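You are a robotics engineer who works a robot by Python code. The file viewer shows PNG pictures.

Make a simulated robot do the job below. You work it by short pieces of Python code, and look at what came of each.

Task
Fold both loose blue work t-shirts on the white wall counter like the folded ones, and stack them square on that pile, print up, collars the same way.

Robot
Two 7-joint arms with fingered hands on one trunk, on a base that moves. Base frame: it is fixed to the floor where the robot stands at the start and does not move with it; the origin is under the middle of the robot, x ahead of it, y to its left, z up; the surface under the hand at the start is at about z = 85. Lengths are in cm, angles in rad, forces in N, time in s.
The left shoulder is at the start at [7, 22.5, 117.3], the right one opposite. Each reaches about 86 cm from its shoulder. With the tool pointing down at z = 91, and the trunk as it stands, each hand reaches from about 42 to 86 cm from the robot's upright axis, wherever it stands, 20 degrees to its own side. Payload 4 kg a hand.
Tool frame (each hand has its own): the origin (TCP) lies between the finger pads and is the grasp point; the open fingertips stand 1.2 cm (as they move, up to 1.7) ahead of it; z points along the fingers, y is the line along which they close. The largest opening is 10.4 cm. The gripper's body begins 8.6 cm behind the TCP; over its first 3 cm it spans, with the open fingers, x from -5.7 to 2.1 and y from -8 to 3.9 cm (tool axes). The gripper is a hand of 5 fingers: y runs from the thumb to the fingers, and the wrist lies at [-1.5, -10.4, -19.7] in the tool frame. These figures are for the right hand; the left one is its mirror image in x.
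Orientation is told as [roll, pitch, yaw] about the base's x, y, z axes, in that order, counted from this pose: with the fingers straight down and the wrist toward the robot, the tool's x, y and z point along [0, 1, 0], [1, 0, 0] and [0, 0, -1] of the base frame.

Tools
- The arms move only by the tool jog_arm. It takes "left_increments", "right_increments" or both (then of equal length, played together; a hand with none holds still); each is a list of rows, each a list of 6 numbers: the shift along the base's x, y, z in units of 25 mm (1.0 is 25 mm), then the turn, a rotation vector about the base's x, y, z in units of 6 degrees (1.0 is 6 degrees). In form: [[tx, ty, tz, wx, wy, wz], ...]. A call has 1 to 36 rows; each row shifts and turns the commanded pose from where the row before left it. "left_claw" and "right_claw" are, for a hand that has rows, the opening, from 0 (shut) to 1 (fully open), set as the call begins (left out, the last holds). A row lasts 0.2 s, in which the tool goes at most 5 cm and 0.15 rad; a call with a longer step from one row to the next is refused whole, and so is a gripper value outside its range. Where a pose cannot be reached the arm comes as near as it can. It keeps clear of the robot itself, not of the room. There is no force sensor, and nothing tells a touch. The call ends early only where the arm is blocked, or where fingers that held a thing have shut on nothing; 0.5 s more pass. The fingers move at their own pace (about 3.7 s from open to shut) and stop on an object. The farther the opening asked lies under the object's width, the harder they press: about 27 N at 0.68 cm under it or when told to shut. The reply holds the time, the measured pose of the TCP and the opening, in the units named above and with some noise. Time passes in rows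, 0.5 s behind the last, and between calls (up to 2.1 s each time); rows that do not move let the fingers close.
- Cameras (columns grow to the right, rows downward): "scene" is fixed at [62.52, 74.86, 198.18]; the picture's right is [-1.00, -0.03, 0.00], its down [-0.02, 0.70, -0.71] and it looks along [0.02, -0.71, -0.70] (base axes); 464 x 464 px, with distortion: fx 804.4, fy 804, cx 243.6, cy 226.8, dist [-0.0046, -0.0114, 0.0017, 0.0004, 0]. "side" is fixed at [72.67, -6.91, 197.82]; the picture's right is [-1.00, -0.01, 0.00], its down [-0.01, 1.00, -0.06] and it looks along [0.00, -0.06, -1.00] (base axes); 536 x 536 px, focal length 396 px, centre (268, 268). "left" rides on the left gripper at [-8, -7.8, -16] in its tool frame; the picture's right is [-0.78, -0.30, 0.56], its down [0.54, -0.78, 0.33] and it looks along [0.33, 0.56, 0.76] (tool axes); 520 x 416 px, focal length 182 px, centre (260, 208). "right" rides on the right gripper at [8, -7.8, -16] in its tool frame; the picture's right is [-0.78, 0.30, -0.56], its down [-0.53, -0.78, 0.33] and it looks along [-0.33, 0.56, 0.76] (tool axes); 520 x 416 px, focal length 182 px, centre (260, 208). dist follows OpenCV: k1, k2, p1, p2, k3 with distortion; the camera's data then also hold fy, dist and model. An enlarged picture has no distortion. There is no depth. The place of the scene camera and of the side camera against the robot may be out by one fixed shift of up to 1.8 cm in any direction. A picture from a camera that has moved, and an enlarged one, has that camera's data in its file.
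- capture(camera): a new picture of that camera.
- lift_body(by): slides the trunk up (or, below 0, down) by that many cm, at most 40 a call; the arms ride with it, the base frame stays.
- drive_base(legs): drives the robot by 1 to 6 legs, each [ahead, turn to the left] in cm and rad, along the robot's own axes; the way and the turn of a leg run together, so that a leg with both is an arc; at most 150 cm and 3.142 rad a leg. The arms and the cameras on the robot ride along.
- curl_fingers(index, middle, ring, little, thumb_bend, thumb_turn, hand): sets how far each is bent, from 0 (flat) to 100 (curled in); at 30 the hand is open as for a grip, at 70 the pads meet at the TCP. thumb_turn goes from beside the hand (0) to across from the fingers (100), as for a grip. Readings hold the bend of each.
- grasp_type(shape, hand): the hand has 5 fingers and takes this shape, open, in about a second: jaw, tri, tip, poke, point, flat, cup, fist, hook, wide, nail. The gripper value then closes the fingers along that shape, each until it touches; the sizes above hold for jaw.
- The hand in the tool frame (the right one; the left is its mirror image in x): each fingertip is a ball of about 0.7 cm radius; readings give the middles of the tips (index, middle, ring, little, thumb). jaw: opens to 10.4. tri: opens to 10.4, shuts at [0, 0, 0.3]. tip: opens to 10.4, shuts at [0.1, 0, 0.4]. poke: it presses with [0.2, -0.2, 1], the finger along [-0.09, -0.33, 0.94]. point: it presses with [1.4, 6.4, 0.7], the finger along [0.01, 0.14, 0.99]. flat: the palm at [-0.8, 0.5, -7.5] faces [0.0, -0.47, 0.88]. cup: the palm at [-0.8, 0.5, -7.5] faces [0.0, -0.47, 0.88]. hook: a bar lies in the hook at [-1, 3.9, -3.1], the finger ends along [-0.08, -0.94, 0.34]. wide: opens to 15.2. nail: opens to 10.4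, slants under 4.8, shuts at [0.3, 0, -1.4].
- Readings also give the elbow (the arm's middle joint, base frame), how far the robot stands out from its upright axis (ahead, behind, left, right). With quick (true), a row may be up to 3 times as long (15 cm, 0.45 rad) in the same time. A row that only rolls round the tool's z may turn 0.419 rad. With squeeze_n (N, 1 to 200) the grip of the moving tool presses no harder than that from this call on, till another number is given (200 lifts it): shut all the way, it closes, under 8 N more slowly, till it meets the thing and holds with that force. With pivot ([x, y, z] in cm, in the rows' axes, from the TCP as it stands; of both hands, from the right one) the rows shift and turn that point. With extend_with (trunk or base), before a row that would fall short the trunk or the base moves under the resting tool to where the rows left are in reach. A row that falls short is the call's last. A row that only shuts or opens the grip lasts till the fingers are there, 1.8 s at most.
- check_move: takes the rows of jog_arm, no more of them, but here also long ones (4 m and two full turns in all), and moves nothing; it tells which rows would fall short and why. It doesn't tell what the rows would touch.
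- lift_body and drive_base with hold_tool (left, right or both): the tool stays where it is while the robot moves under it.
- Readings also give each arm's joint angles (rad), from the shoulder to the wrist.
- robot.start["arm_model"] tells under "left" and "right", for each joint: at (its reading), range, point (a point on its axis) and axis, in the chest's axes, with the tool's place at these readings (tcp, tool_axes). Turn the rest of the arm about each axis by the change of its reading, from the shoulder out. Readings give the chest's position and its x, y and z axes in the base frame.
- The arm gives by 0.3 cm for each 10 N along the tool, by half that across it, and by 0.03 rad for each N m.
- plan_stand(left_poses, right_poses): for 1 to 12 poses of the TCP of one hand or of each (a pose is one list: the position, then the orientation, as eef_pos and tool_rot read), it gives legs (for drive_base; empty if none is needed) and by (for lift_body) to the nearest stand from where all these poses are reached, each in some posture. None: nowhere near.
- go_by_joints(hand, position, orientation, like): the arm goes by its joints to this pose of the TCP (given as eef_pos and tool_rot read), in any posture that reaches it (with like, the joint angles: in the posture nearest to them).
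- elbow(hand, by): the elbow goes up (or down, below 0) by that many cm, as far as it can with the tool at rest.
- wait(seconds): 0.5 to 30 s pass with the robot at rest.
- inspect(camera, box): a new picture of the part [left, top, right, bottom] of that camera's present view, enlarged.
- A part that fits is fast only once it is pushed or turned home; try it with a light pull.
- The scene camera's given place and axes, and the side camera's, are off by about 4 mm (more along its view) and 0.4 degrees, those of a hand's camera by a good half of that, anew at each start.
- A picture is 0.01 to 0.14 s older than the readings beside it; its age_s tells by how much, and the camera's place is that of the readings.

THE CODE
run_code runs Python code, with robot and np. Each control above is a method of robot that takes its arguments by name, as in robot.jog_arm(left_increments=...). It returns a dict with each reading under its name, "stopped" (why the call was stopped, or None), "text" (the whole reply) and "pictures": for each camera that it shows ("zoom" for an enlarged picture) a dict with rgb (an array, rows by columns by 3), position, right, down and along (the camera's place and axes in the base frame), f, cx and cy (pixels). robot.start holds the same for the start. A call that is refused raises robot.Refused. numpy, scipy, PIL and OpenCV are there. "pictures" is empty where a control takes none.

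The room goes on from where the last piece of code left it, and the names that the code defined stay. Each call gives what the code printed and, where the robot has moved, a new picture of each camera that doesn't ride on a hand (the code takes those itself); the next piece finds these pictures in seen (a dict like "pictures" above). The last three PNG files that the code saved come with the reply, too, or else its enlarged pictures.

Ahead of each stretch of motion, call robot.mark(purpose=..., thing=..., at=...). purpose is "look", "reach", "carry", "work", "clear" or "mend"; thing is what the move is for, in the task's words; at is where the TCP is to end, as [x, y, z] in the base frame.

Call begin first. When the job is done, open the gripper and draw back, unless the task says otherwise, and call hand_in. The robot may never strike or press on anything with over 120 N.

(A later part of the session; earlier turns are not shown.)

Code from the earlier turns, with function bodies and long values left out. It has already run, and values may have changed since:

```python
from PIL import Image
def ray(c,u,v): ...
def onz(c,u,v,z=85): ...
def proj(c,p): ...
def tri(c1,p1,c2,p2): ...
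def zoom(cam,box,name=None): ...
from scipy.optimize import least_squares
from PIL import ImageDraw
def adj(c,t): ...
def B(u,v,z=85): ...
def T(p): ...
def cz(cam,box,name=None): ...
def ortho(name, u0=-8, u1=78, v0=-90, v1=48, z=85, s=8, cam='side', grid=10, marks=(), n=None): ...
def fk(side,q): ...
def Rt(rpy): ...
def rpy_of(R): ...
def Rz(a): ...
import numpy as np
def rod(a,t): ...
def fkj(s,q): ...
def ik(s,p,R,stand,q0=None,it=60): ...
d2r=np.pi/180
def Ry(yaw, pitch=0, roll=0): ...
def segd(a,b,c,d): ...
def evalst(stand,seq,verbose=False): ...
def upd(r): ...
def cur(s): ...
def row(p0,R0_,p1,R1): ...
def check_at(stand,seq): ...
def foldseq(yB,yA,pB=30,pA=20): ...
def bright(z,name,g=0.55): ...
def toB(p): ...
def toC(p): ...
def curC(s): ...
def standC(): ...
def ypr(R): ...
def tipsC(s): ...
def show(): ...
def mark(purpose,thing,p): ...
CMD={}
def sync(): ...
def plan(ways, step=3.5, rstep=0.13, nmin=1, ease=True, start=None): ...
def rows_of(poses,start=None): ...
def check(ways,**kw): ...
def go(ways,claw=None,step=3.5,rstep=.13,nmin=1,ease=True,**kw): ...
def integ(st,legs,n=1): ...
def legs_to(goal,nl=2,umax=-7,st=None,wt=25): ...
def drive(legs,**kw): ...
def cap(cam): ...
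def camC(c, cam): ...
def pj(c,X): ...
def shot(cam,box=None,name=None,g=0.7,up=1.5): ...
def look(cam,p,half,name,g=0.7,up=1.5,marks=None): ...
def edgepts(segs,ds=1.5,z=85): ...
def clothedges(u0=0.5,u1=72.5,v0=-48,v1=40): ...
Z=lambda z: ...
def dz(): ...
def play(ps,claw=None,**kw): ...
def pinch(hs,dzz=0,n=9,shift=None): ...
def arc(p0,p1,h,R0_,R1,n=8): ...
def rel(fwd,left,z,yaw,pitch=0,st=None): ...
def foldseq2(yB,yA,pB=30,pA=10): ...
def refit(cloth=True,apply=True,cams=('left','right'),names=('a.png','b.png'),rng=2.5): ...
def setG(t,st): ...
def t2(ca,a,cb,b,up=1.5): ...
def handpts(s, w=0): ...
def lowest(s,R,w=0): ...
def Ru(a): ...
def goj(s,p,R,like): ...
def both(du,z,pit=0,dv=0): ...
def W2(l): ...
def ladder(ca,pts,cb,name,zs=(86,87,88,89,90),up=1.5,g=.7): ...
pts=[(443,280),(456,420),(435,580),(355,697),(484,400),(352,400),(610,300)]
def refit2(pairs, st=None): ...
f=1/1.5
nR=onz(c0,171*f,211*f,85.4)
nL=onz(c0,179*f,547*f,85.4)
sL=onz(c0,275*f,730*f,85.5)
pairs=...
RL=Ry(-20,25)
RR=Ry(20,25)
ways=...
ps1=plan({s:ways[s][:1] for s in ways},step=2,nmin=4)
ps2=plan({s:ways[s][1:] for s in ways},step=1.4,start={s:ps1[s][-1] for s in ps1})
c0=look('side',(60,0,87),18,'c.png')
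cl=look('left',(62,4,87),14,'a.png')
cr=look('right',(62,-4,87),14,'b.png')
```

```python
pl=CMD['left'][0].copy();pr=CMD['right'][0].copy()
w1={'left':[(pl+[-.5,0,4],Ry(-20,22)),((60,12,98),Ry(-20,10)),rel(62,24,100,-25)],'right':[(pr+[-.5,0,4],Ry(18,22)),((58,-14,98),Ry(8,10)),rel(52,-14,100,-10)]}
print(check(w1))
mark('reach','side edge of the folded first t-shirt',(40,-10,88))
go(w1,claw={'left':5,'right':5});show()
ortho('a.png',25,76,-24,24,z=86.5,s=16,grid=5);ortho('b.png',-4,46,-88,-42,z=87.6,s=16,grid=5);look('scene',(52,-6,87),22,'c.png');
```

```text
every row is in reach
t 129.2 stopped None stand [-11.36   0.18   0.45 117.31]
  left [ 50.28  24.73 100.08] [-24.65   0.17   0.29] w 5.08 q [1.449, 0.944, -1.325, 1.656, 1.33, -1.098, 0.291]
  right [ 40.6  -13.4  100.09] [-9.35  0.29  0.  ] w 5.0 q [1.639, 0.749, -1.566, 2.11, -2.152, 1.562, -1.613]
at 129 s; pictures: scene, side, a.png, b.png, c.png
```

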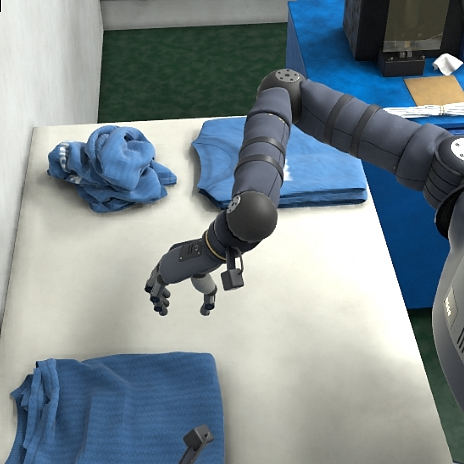

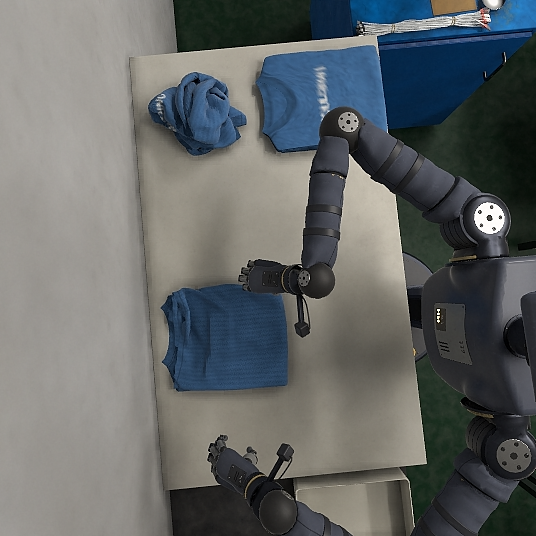

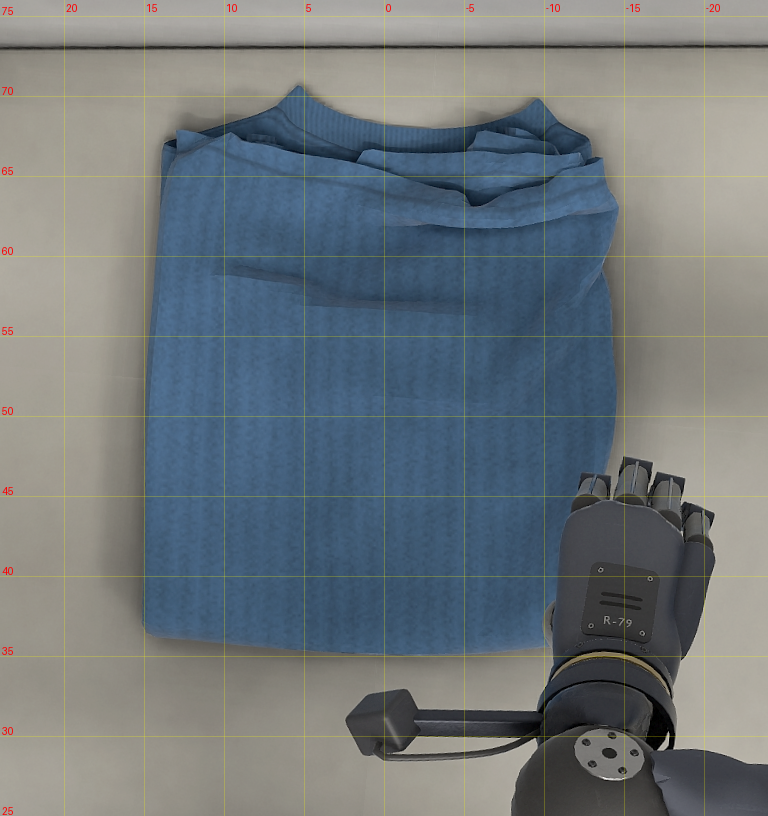

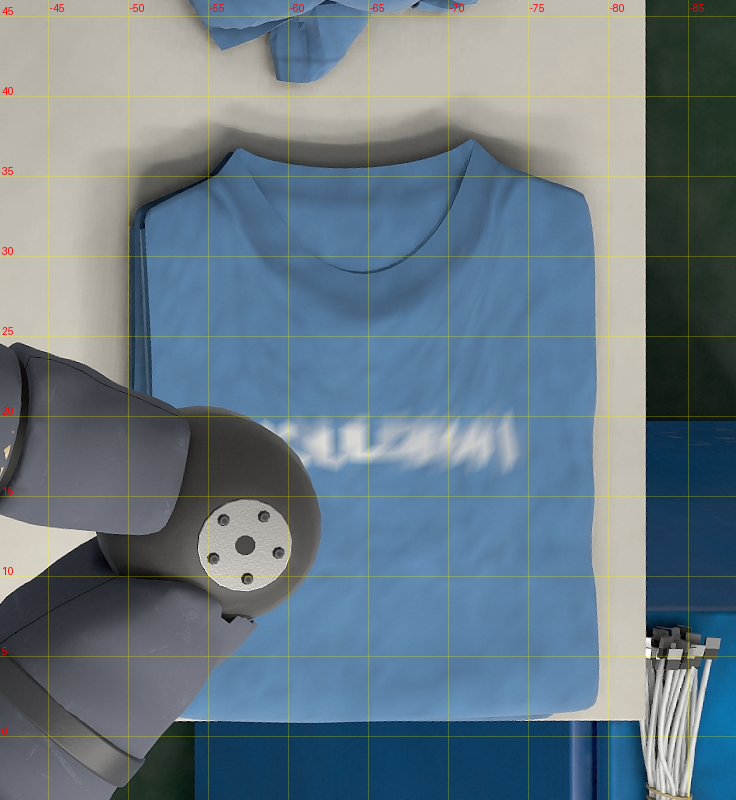

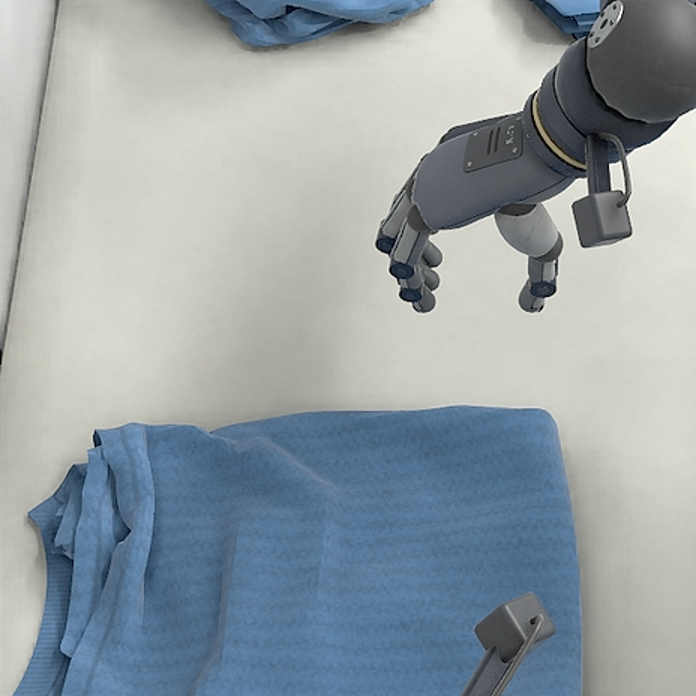

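```python
def pickseq(yl,yr):
    return [{'left':((61.5,-9.5,93),Ry(yl)),'right':((40,-9.5,93),Ry(yr))},{'left':((61.5,-9.5,87),Ry(yl)),'right':((40,-9.5,87),Ry(yr))},
            {'left':((61.5,-3,103),Ry(yl)),'right':((40,-3,103),Ry(yr))},{'left':((58,-4,116),Ry(yl,10)),'right':((36.5,-4,116),Ry(yr,10))}]
def placeseq(yl,yr,a=-45):
    return [{'left':((28,-80,116),Ru(-10)@Ry(yl)),'right':((6.5,-80,116),Ru(-10)@Ry(yr))},{'left':((28,-68,103),Ru(a*.6)@Ry(yl)),'right':((6.5,-68,103),Ru(a*.6)@Ry(yr))},
            {'left':((28,-54,91),Ru(a)@Ry(yl)),'right':((6.5,-54,91),Ru(a)@Ry(yr))},{'left':((28,-48,94),Ru(a)@Ry(yl)),'right':((6.5,-48,94),Ru(a)@Ry(yr))}]
st=standC()
for h in(-25,-35,-45,-55):
  for yl,yr in((-70,-55),(-60,-60),(-75,-70)):
    g=(st[0],st[1],h*d2r,117.3);sq=pickseq(yl,yr);print('pick',h,yl,yr,np.round(evalst(g,sq),1),check_at(g,sq)[:170].replace('\n',' '))
for g in((-14,-10,-70),(-14,-5,-75),(-20,-10,-65),(-11,0,-70),(-11,-8,-75)):
  for yl,yr in((-70,-55),(-75,-70)):
    g_=(g[0],g[1],g[2]*d2r,117.3);sq=placeseq(yl,yr);print('place',g,yl,yr,np.round(evalst(g_,sq),1),check_at(g_,sq)[:170].replace('\n',' '))
```

```text
pick -25 -70 -55 [ 1.  19.2 38.9 58.3] right hand would fall short: row 3, 4 (row 3: the arm would meet the robot's body; short by 1.6 cm and 0.0 rad; no clear posture reaches the last pose from here; it does 
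pick -25 -60 -60 [ 1.5 18.1 39.3 56.8] right hand would fall short: row 3, 4 (row 3: the arm would meet the robot's body; short by 3.9 cm and 0.0 rad; no clear posture reaches the last pose from here; it does 
pick -25 -75 -70 [ 2.5 16.5 40.1 59.1] right hand would fall short: row 3, 4 (row 3: the arm would meet the robot's body; short by 8.9 cm and 0.0 rad; no clear posture reaches the last pose from here; it does 
pick -35 -70 -55 [7.9 0.  0.  0. ] right hand would fall short: row 1, 2, 3, 4 (row 1: the arm would meet the robot's body; short by 1.4 cm and 0.0 rad; no clear posture reaches the last pose from here; it
pick -35 -60 -60 [3.3 0.  0.  0. ] right hand would fall short: row 1, 2, 3, 4 (row 1: the arm would meet the robot's body; short by 2.3 cm and 0.017 rad; no clear posture reaches the last pose from here; 
pick -35 -75 -70 [4.8 0.  0.  0. ] right hand would fall short: row 1, 2, 3, 4 (row 1: the arm would meet the robot's body; short by 3.9 cm and 0.052 rad; no clear posture reaches the last pose from here; 
pick -45 -70 -55 [8.8 0.  0.  0. ] right hand would fall short: row 1, 2, 3, 4 (row 1: the arm would meet the robot's body; short by 8.0 cm and 0.0 rad; no clear posture reaches the last pose from here; wi
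pick -45 -60 -60 [9.8 0.  0.  0. ] right hand would fall short: row 1, 2, 3, 4 (row 1: the arm would meet the robot's body; short by 8.7 cm and 0.017 rad; no clear posture reaches the last pose from here; 
pick -45 -75 -70 [11.6  0.   0.   0. ] right hand would fall short: row 1, 2, 3, 4 (row 1: the arm would meet the robot's body; short by 10.1 cm and 0.07 rad; no clear posture reaches the last pose from here; 
pick -55 -70 -55 [16.2  0.   0.   0. ] right hand would fall short: row 1, 2, 3, 4 (row 1: the arm would meet the robot's body; short by 14.6 cm and 0.052 rad; no clear posture reaches the last pose from here;
pick -55 -60 -60 [16.9  0.   0.   0. ] right hand would fall short: row 1, 2, 3, 4 (row 1: the arm would meet the robot's body; short by 15.4 cm and 0.017 rad; no clear posture reaches the last pose from here;
pick -55 -75 -70 [18.2  0.   0.   0. ] right hand would fall short: row 1, 2, 3, 4 (row 1: the arm would meet the robot's body; short by 16.6 cm and 0.017 rad; no clear posture reaches the last pose from here;
place (-14, -10, -70) -70 -55 [ 0.  21.4 22.9 62. ] every row is in reach
place (-14, -10, -70) -75 -70 [ 1.7 21.5 24.1 62.1] right hand would fall short: row 4 (row 4: the arm would meet the robot's body; short by 2.7 cm and 0.0 rad; another posture of the arm reaches the last pose; with extend
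place (-14, -5, -75) -70 -55 [13.  0.  0.  0.] left hand would fall short: row 1 (row 1: the arm is stretched; short by 0.4 cm and 0.0 rad; another posture of the arm reaches the last pose; with extend_with the robot 
place (-14, -5, -75) -75 -70 [ 0.5 21.4 27.3 64.1] left hand would fall short: row 1 (row 1: the arm is stretched; short by 0.6 cm and 0.0 rad; another posture of the arm reaches the last pose; with extend_with the robot 
place (-20, -10, -65) -70 -55 [ 1.2 20.9 26.8 64.1] left hand would fall short: row 1 (row 1: the arm is stretched; short by 1.8 cm and 0.017 rad; another posture of the arm reaches the last pose; with extend_with the robo
place (-20, -10, -65) -75 -70 [ 1.6 20.9 28.1 64.1] left hand would fall short: row 1 (row 1: the arm is stretched; short by 2.1 cm and 0.017 rad; another posture of the arm reaches the last pose; with extend_with the robo
place (-11, 0, -70) -70 -55 [5.4 0.  0.  0. ] left hand would fall short: row 1, 2 (row 1: the arm is stretched; short by 8.0 cm and 0.105 rad; another posture of the arm reaches the last pose; with extend_with the r
place (-11, 0, -70) -75 -70 [5.5 0.  0.  0. ] left hand would fall short: row 1, 2 (row 1: the arm is stretched; short by 8.2 cm and 0.087 rad; another posture of the arm reaches the last pose; with extend_with the r
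place (-11, -8, -75) -70 -55 [ 0.  21.4 23.  61.2] every row is in reach
place (-11, -8, -75) -75 -70 [ 0.9 21.5 23.6 61.2] right hand would fall short: row 4 (row 4: the arm would meet the robot's body; short by 0.6 cm and 0.0 rad; another posture of the arm reaches the last pose; with extend
at 129 s; pictures: scene, side
```

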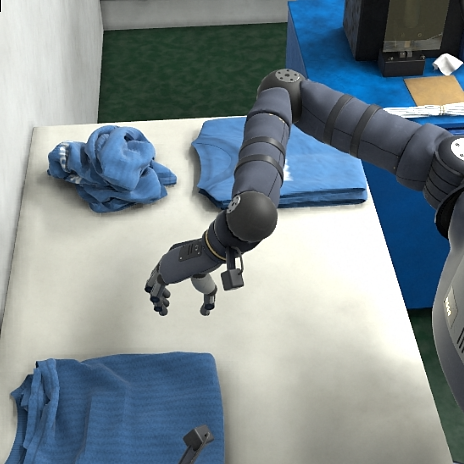

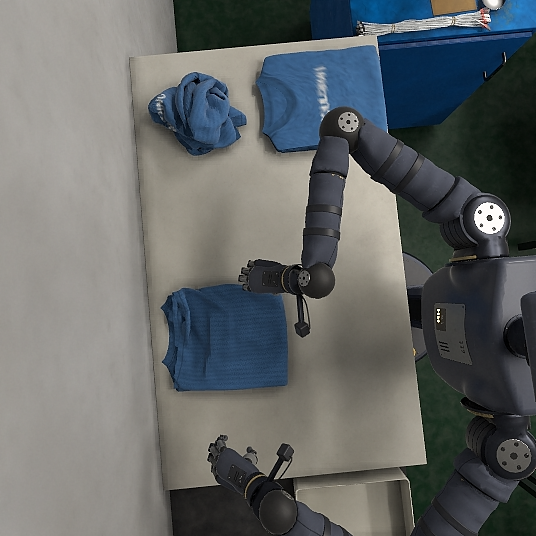

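```python
def pickseq(yl,yr):
    return [{'left':((61.5,-9.5,93),Ry(yl)),'right':((40,-9.5,93),Ry(yr))},{'left':((61.5,-9.5,87),Ry(yl)),'right':((40,-9.5,87),Ry(yr))},
            {'left':((61.5,-7,103),Ry(yl)),'right':((40,-7,103),Ry(yr))},{'left':((60,-9,116),Ry(yl+20,10)),'right':((38.5,-9,116),Ry(yr+20,10))}]
for h in(st[2]/d2r,-10,-18):
  for yl,yr in((-60,-45),(-70,-55),(-60,-60),(-45,-45)):
    g=(st[0],st[1],h*d2r,117.3);sq=pickseq(yl,yr);print('pick',round(h),yl,yr,np.round(evalst(g,sq),1),check_at(g,sq)[:150].replace('\n',' '))
```

```text
pick 0 -60 -45 [4. 0. 0. 0.] left hand would fall short: row 1, 2, 3 (row 1: the arm is stretched; short by 2.4 cm and 0.035 rad; another posture of the arm reaches the last pose;
pick 0 -70 -55 [4.9 0.  0.  0. ] left hand would fall short: row 1, 2, 3, 4 (row 1: the arm is stretched; short by 4.2 cm and 0.087 rad; another posture of the arm reaches the last po
pick 0 -60 -60 [4. 0. 0. 0.] left hand would fall short: row 1, 2, 3 (row 1: the arm is stretched; short by 2.4 cm and 0.035 rad; another posture of the arm reaches the last pose;
pick 0 -45 -45 [ 0.8 10.9 37.1 64.1] left hand would fall short: row 2 (row 2: the arm is stretched; short by 4.9 cm and 0.0 rad; another posture of the arm reaches the last pose; with ex
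pick -10 -60 -45 [ 0.  16.5 37.1 62.6] every row is in reach
pick -10 -70 -55 [ 0.  12.4 37.9 64.1] every row is in reach
pick -10 -60 -60 [ 0.  13.9 38.4 62.6] every row is in reach
pick -10 -45 -45 [ 0.  16.5 37.1 60.9] every row is in reach
pick -18 -60 -45 [ 0.  19.3 37.1 59.5] every row is in reach
pick -18 -70 -55 [ 0.  17.4 37.9 61. ] every row is in reach
pick -18 -60 -60 [ 0.  16.5 38.4 59.5] every row is in reach
pick -18 -45 -45 [ 0.  17.9 37.1 57.7] every row is in reach
at 129 s; pictures: scene, side
```

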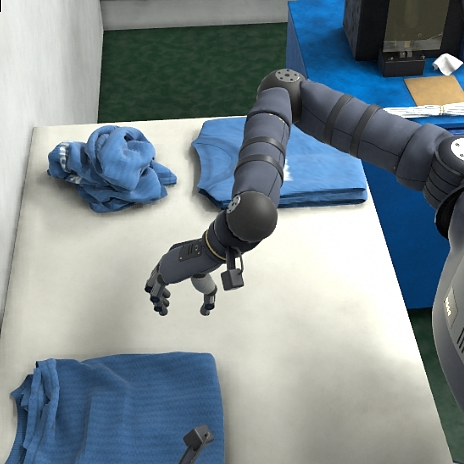

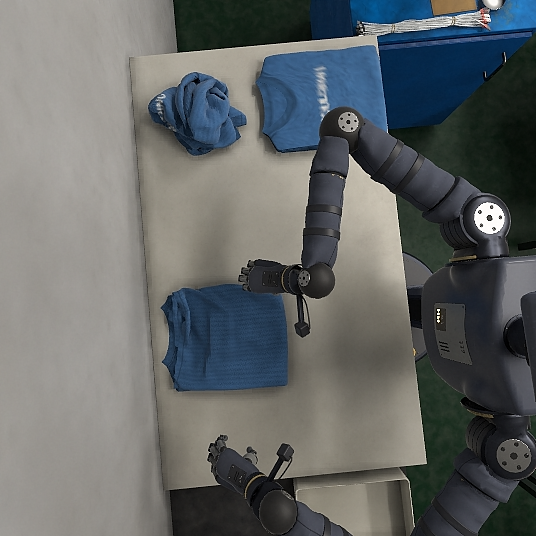

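```python
mark('reach','side edge of the folded first t-shirt',(41,-9.2,87))
drive([[0,round(-18*d2r-standC()[2],3)]])
RL=Ry(-62);RR=Ry(-50);pL=np.array([60.5,-9.3,0]);pR=np.array([41,-9.2,0])
ways={'left':[(pL+[-.5,2,96],RL),(pL+Z(92),RL)],'right':[(pR+[-1,-2,96],RR),(pR+Z(92),RR)]}
c=check(ways);print(c)
if 'every' in c: go(ways)
refit(apply=False);show()
cl=look('left',pL+Z(86),12,'a.png',marks=tipsC('left')*[1,1,0]+Z(86.2));cr=look('right',pR+Z(86),12,'b.png',marks=tipsC('right')*[1,1,0]+Z(86.2));
cs=look('scene',(50,-9,90),18,'c.png',marks=np.vstack([tipsC('left'),tipsC('right')]))
```

```text
every row is in reach
refit n 6 left 3 n_u 6 n_v 0 shift [0.04 0.1 ] deg 0.13 med res 0.06
t 133.0 stopped None stand [-11.06   0.11 -17.71 117.52]
  left [60.48 -9.41 92.  ] [-62.12  -0.     0.  ] w 5.08 q [1.346, 0.459, -1.304, 1.021, 1.484, -0.979, -0.29]
  right [40.99 -9.26 91.94] [-49.91   0.17   0.11] w 5.0 q [1.513, -0.038, -1.688, 1.501, -2.183, 1.782, -1.066]
at 133 s; pictures: scene, side, a.png, b.png, c.png
```

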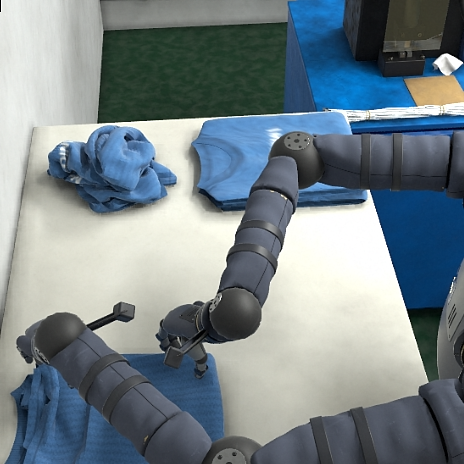

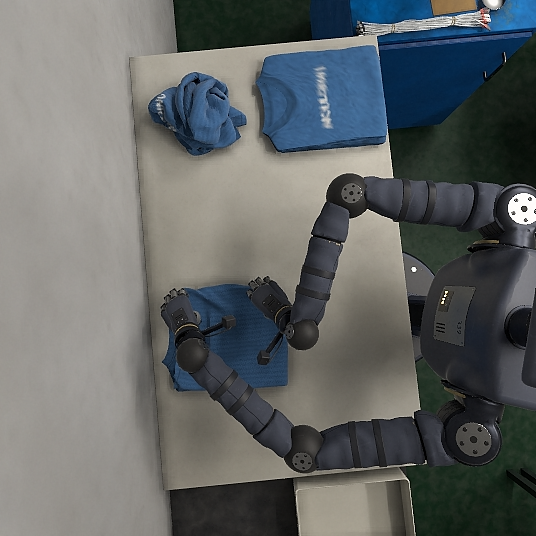

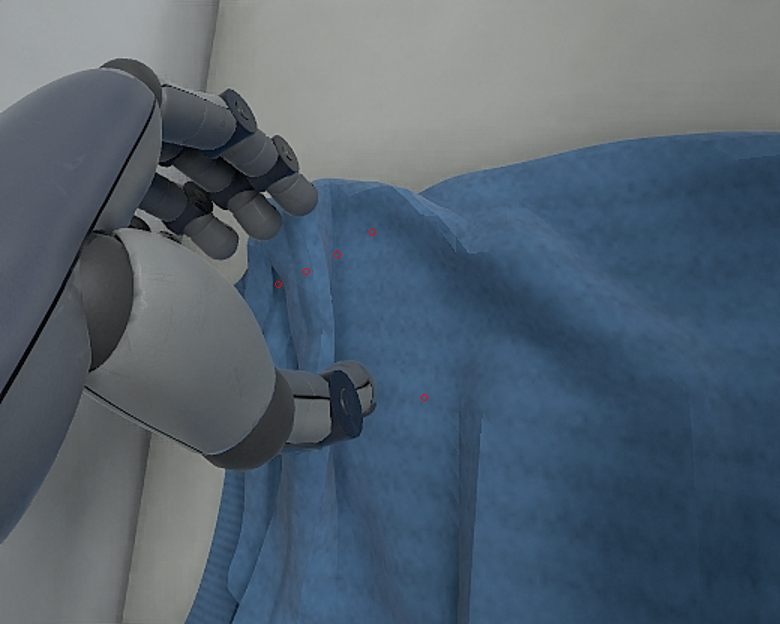

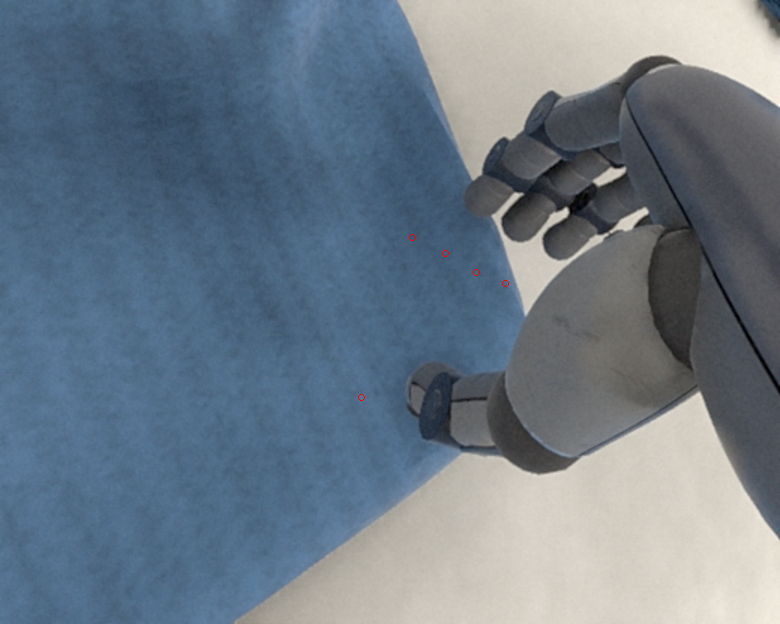

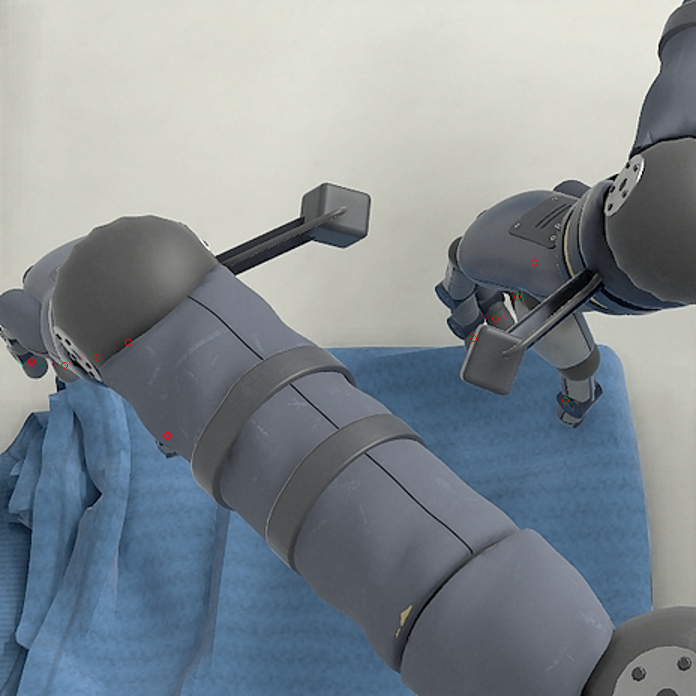

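```python
setG(np.array([-.15,.7,0]),np.array(standC()[:2]))
pL=np.array([60.3,-9.2,0]);pR=np.array([40.9,-9.4,0])
go({'left':[(pL+Z(89.5),RL),(pL+Z(87.0),RL)],'right':[(pR+Z(89.5),RR),(pR+Z(87.0),RR)]},step=1.3);dz()
cl=look('left',pL+Z(86),10,'a.png');cr=look('right',pR+Z(86),10,'b.png');
```

```text
left meas-cmd [-0.01 -0.1   0.09] z 87.09 w 5.08 tips z [ 0.46  0.46 -0.02 -1.23  0.28]
   right meas-cmd [-0.04 -0.15  0.08] z 87.08 w 5.0 tips z [ 0.45  0.45  0.03 -1.18  0.29]
at 135 s; pictures: scene, side, a.png, b.png
```

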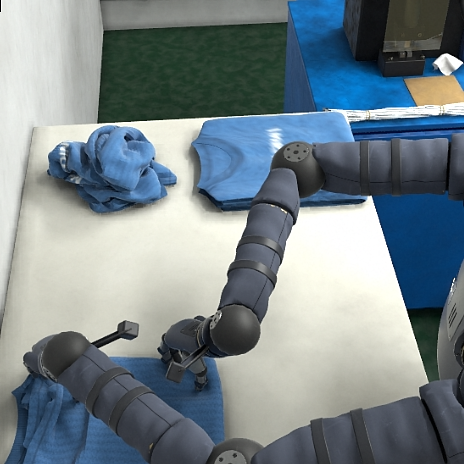

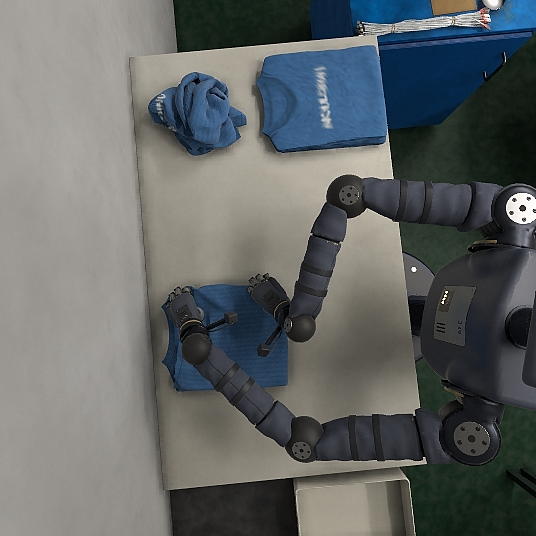

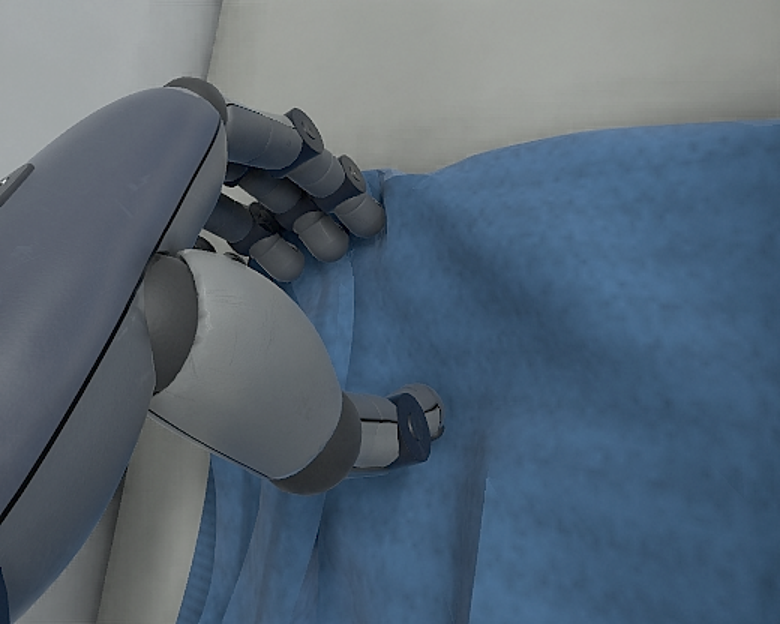

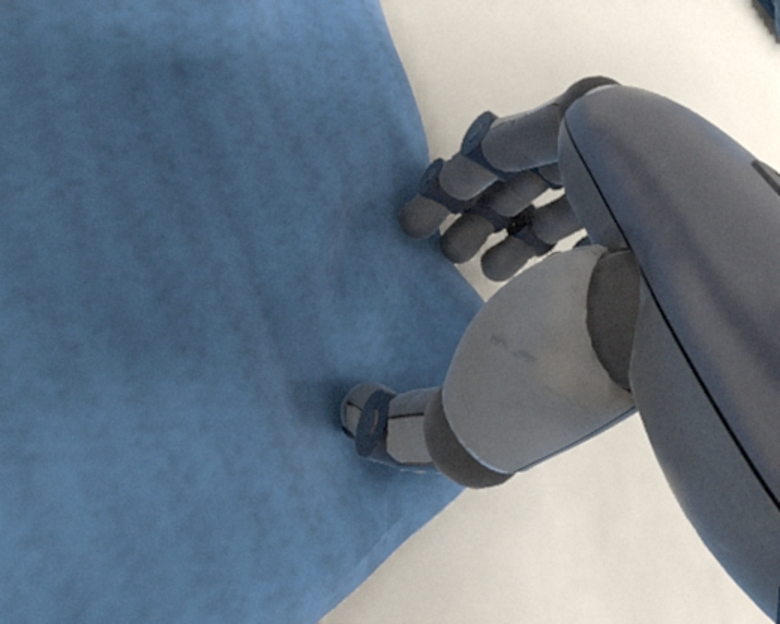

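```python
go({'left':[(pL+Z(86.6),RL)],'right':[(pR+Z(86.55),RR)]},step=1);dz()
pinch(['left','right'],0,11,shift={'left':(-.3,1.0,0),'right':(0,1.0,0)});dz()
cl=look('left',pL+Z(86),10,'a.png');cr=look('right',pR+Z(86),10,'b.png');look('scene',(50,-6,88),20,'c.png');
```

```text
left meas-cmd [-0.08 -0.12  0.35] z 86.95 w 4.98 tips z [ 0.46  0.44 -0.02 -1.23  0.28]
   right meas-cmd [-0.04 -0.14  0.35] z 86.9 w 5.0 tips z [ 0.45  0.45  0.03 -1.18  0.29]
   left meas-cmd [-0.13 -0.22  0.36] z 86.96 w 0.0 tips z [ 0.3   0.39  0.02 -1.16  0.28]
   right meas-cmd [ 0.1  -0.21  0.42] z 86.97 w 0.16 tips z [ 0.46  0.56  0.12 -1.16  0.31]
at 139 s; pictures: scene, side, a.png, b.png, c.png
```

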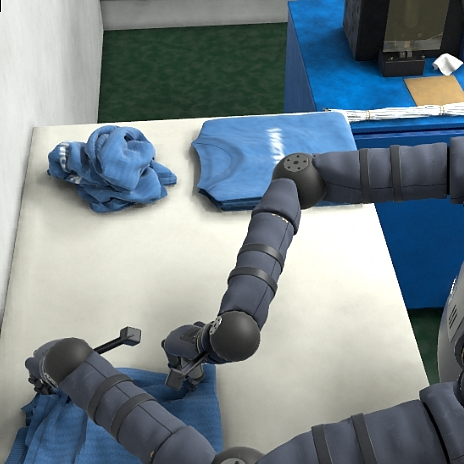

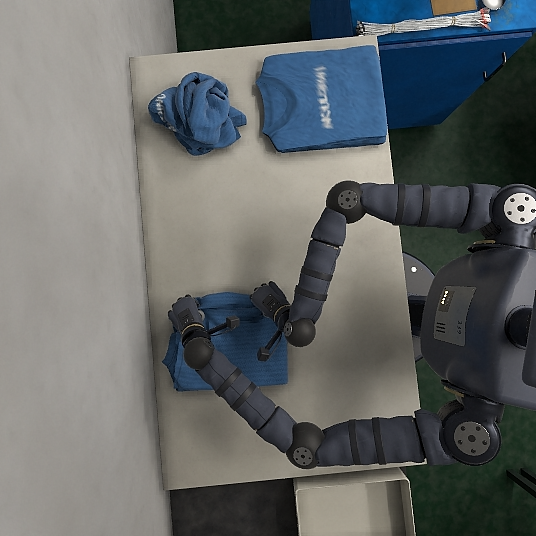

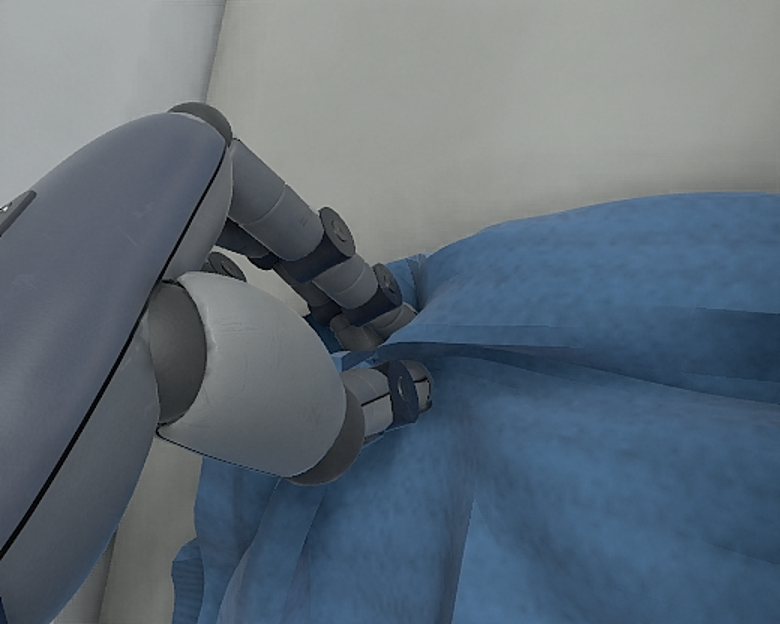

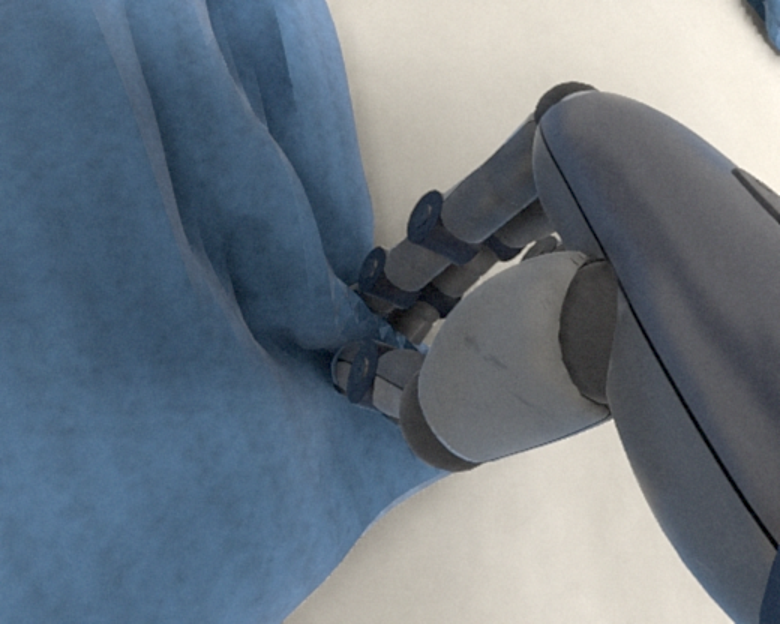

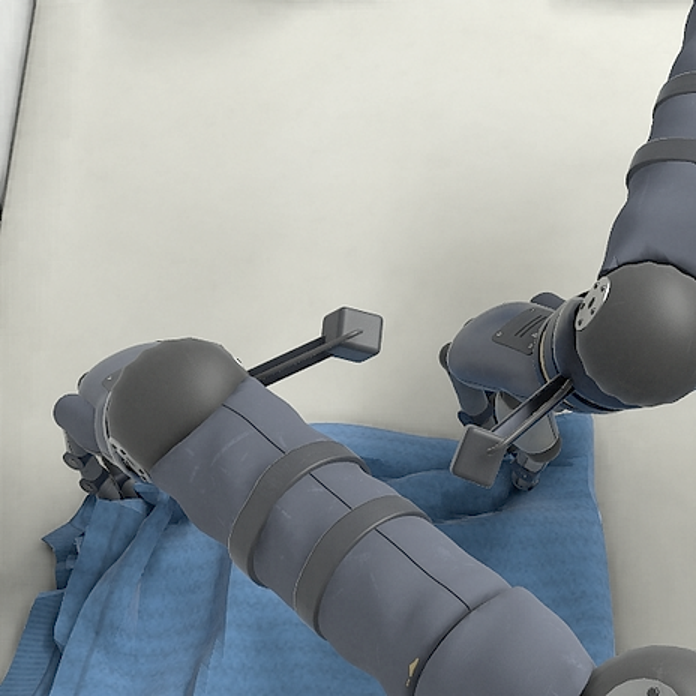

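```python
pl=CMD['left'][0].copy();pr=CMD['right'][0].copy()
ways={'left':[(pl+[0,.8,4],RL),(pl+[0,2,9],RL)],'right':[(pr+[0,.8,4],RR),(pr+[0,2,9],RR)]}
print(check(ways))
mark('carry','folded first t-shirt',(6.5,-54,91))
go(ways,step=1.8);dz()
shot('left',None,'a.png');shot('right',None,'b.png');look('scene',(50,-6,92),22,'c.png');
```

```text
every row is in reach
   left meas-cmd [-0.02 -0.04  0.03] z 95.63 w 0.0 tips z [ 0.46  0.52  0.02 -1.16  0.37]
   right meas-cmd [ 0.02 -0.09 -0.04] z 95.51 w 0.0 tips z [ 0.46  0.57  0.12 -1.16  0.27]
at 142 s; pictures: scene, side, a.png, b.png, c.png
```

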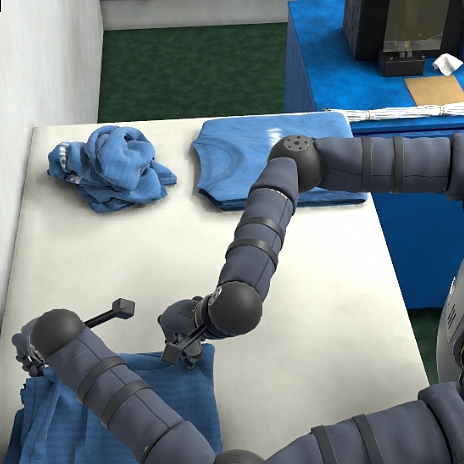

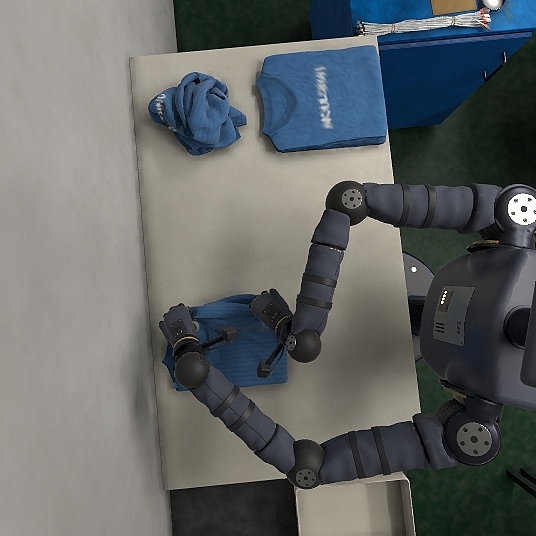

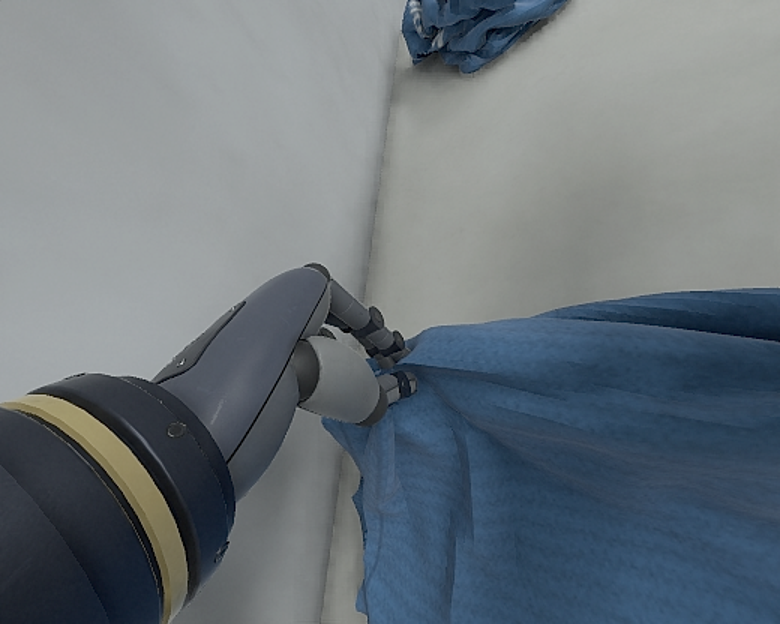

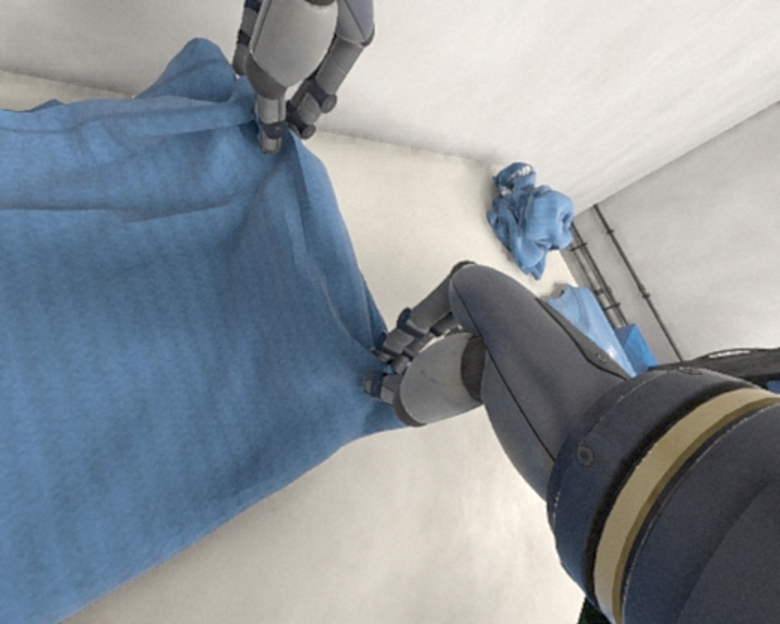

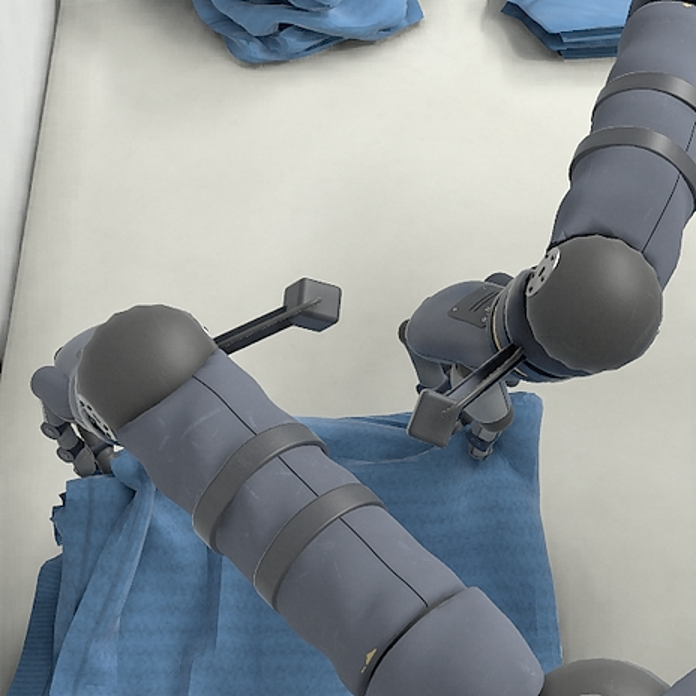

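```python
look('side',(56,-3,88),18,'a.png',marks=[(u,-10,85.3) for u in range(40,70,5)]);look('left',(60,-8,88),16,'b.png',marks=[(u,-10,85.3) for u in range(40,70,5)]);look('scene',(64,-2,90),10,'c.png');
```

```text
at 142 s; pictures: a.png, b.png, c.png
```

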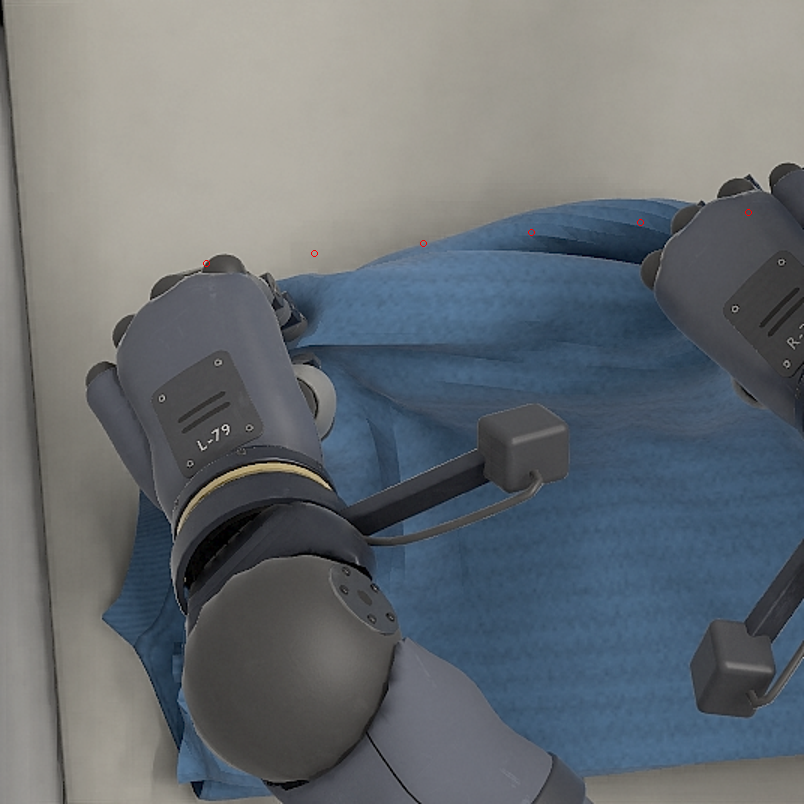

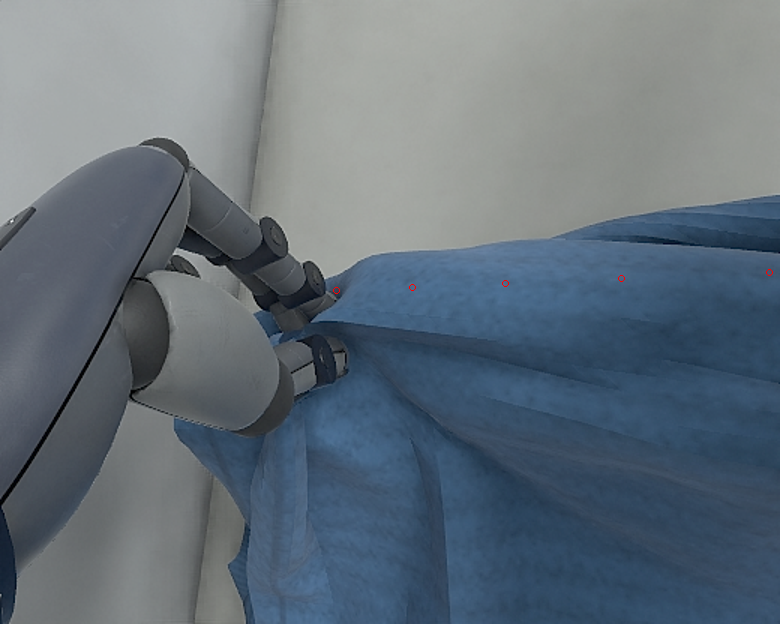

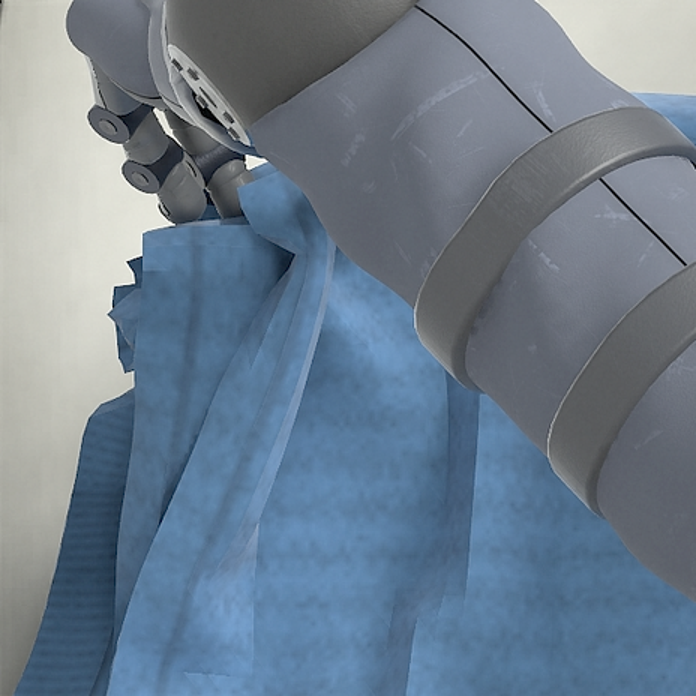

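```python
def pair(c,ang,z,Rl,Rr,half=None,tilt=0):
    # two hands about a centre, line turned by ang from +u; orientation turned with it
    h=half;d=np.array([np.cos(ang*d2r),np.sin(ang*d2r),0]);Q=Rz(ang*d2r)@Ru(tilt)
    c=np.array([c[0],c[1],z]);return (c+h*d,Q@Rl),(c-h*d,Q@Rr)
HALF=np.linalg.norm(CMD['left'][0][:2]-CMD['right'][0][:2])/2+.2;print(HALF)
ways=W2([pair((50.4,-3,),0,104,RL,RR,HALF),pair((49,-2),6,112,RL,RR,HALF,-8),pair((43,-5),22,117,RL,RR,HALF,-12)])
c=check(ways);print(c)
if 'every' in c:
    go(ways,step=2.2,rstep=.08);show()
    shot('left',None,'a.png');shot('right',None,'b.png');look('scene',(43,-5,103),22,'c.png');
```

```text
9.750523545858625
every row is in reach
t 145.5 stopped None stand [-11.21   0.81 -17.71 117.28]
  left [ 52.08  -1.37 116.98] [-39.43  10.71  -5.9 ] w 0.0 q [1.686, 0.852, -1.201, 1.689, 1.4, -1.23, 0.517]
  right [ 34.    -8.76 116.94] [-27.34   9.11  -7.68] w 0.0 q [2.246, 0.068, -1.644, 1.766, -1.67, 1.735, -1.4]
at 146 s; pictures: scene, side, a.png, b.png, c.png
```

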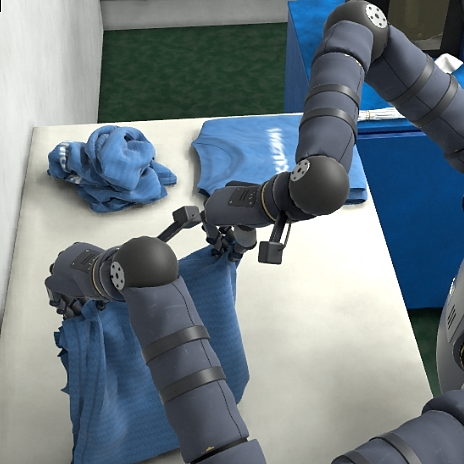

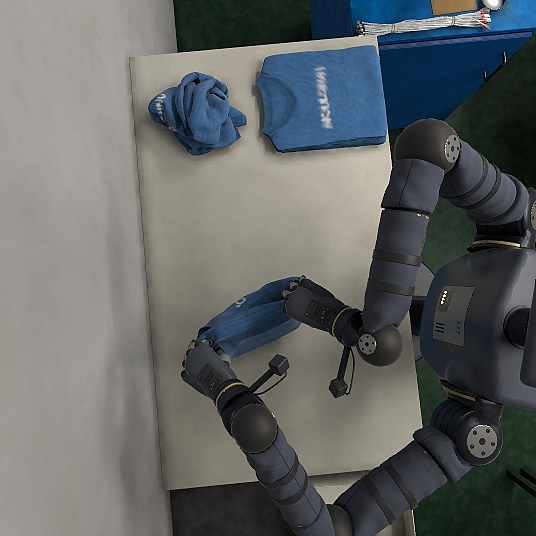

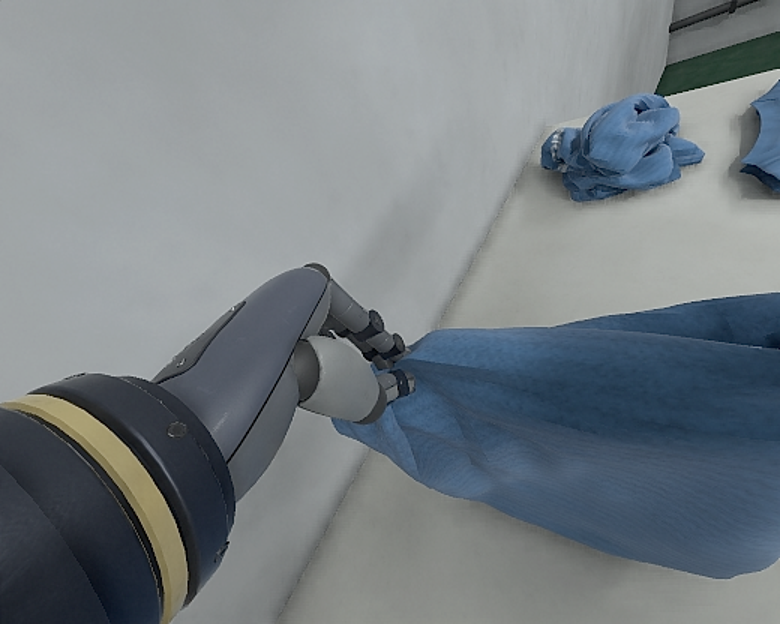

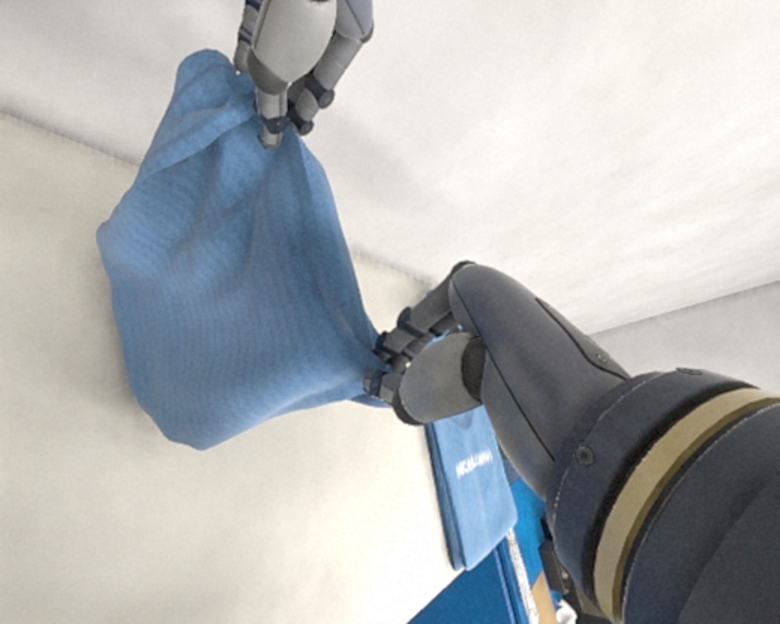

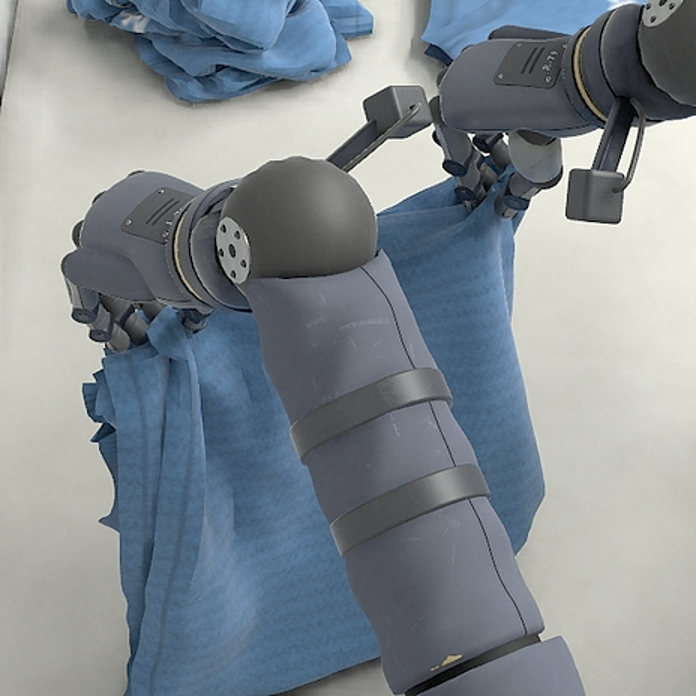

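```python
cl=shot('left');cr=shot('right');cs=look('scene',(43,-5,100),26,'c.png');c0=look('side',(43,-5,100),22,'a.png')
print(t2(cl,(735,577),cr,(200,448)))
for z in(86,88,90,92):print(z,onz(cr,200/1.5,448/1.5,z),onz(cl,735/1.5,577/1.5,z),onz(cr,98/1.5,237/1.5,z))
ladder(cr,[(200,448),(140,410),(98,237)],cs,'b.png',zs=(86,87,88,89,90,91,92,93,94))
```

```text
(array([31.5, -2.1, 94.9]), np.float64(2.21))
86 [31.08 -4.99 86.  ] [30.31 -1.62 86.  ] [57.87  8.82 86.  ]
88 [31.02 -4.55 88.  ] [30.72 -1.53 88.  ] [56.59  8.64 88.  ]
90 [30.96 -4.1  90.  ] [31.13 -1.43 90.  ] [55.32  8.46 90.  ]
92 [30.9  -3.65 92.  ] [31.54 -1.34 92.  ] [54.04  8.28 92.  ]
0 [30.96 -4.1  90.  ]
1 [35.5   1.74 90.  ]
2 [55.32  8.46 90.  ]
at 147 s; pictures: c.png, a.png, b.png
```

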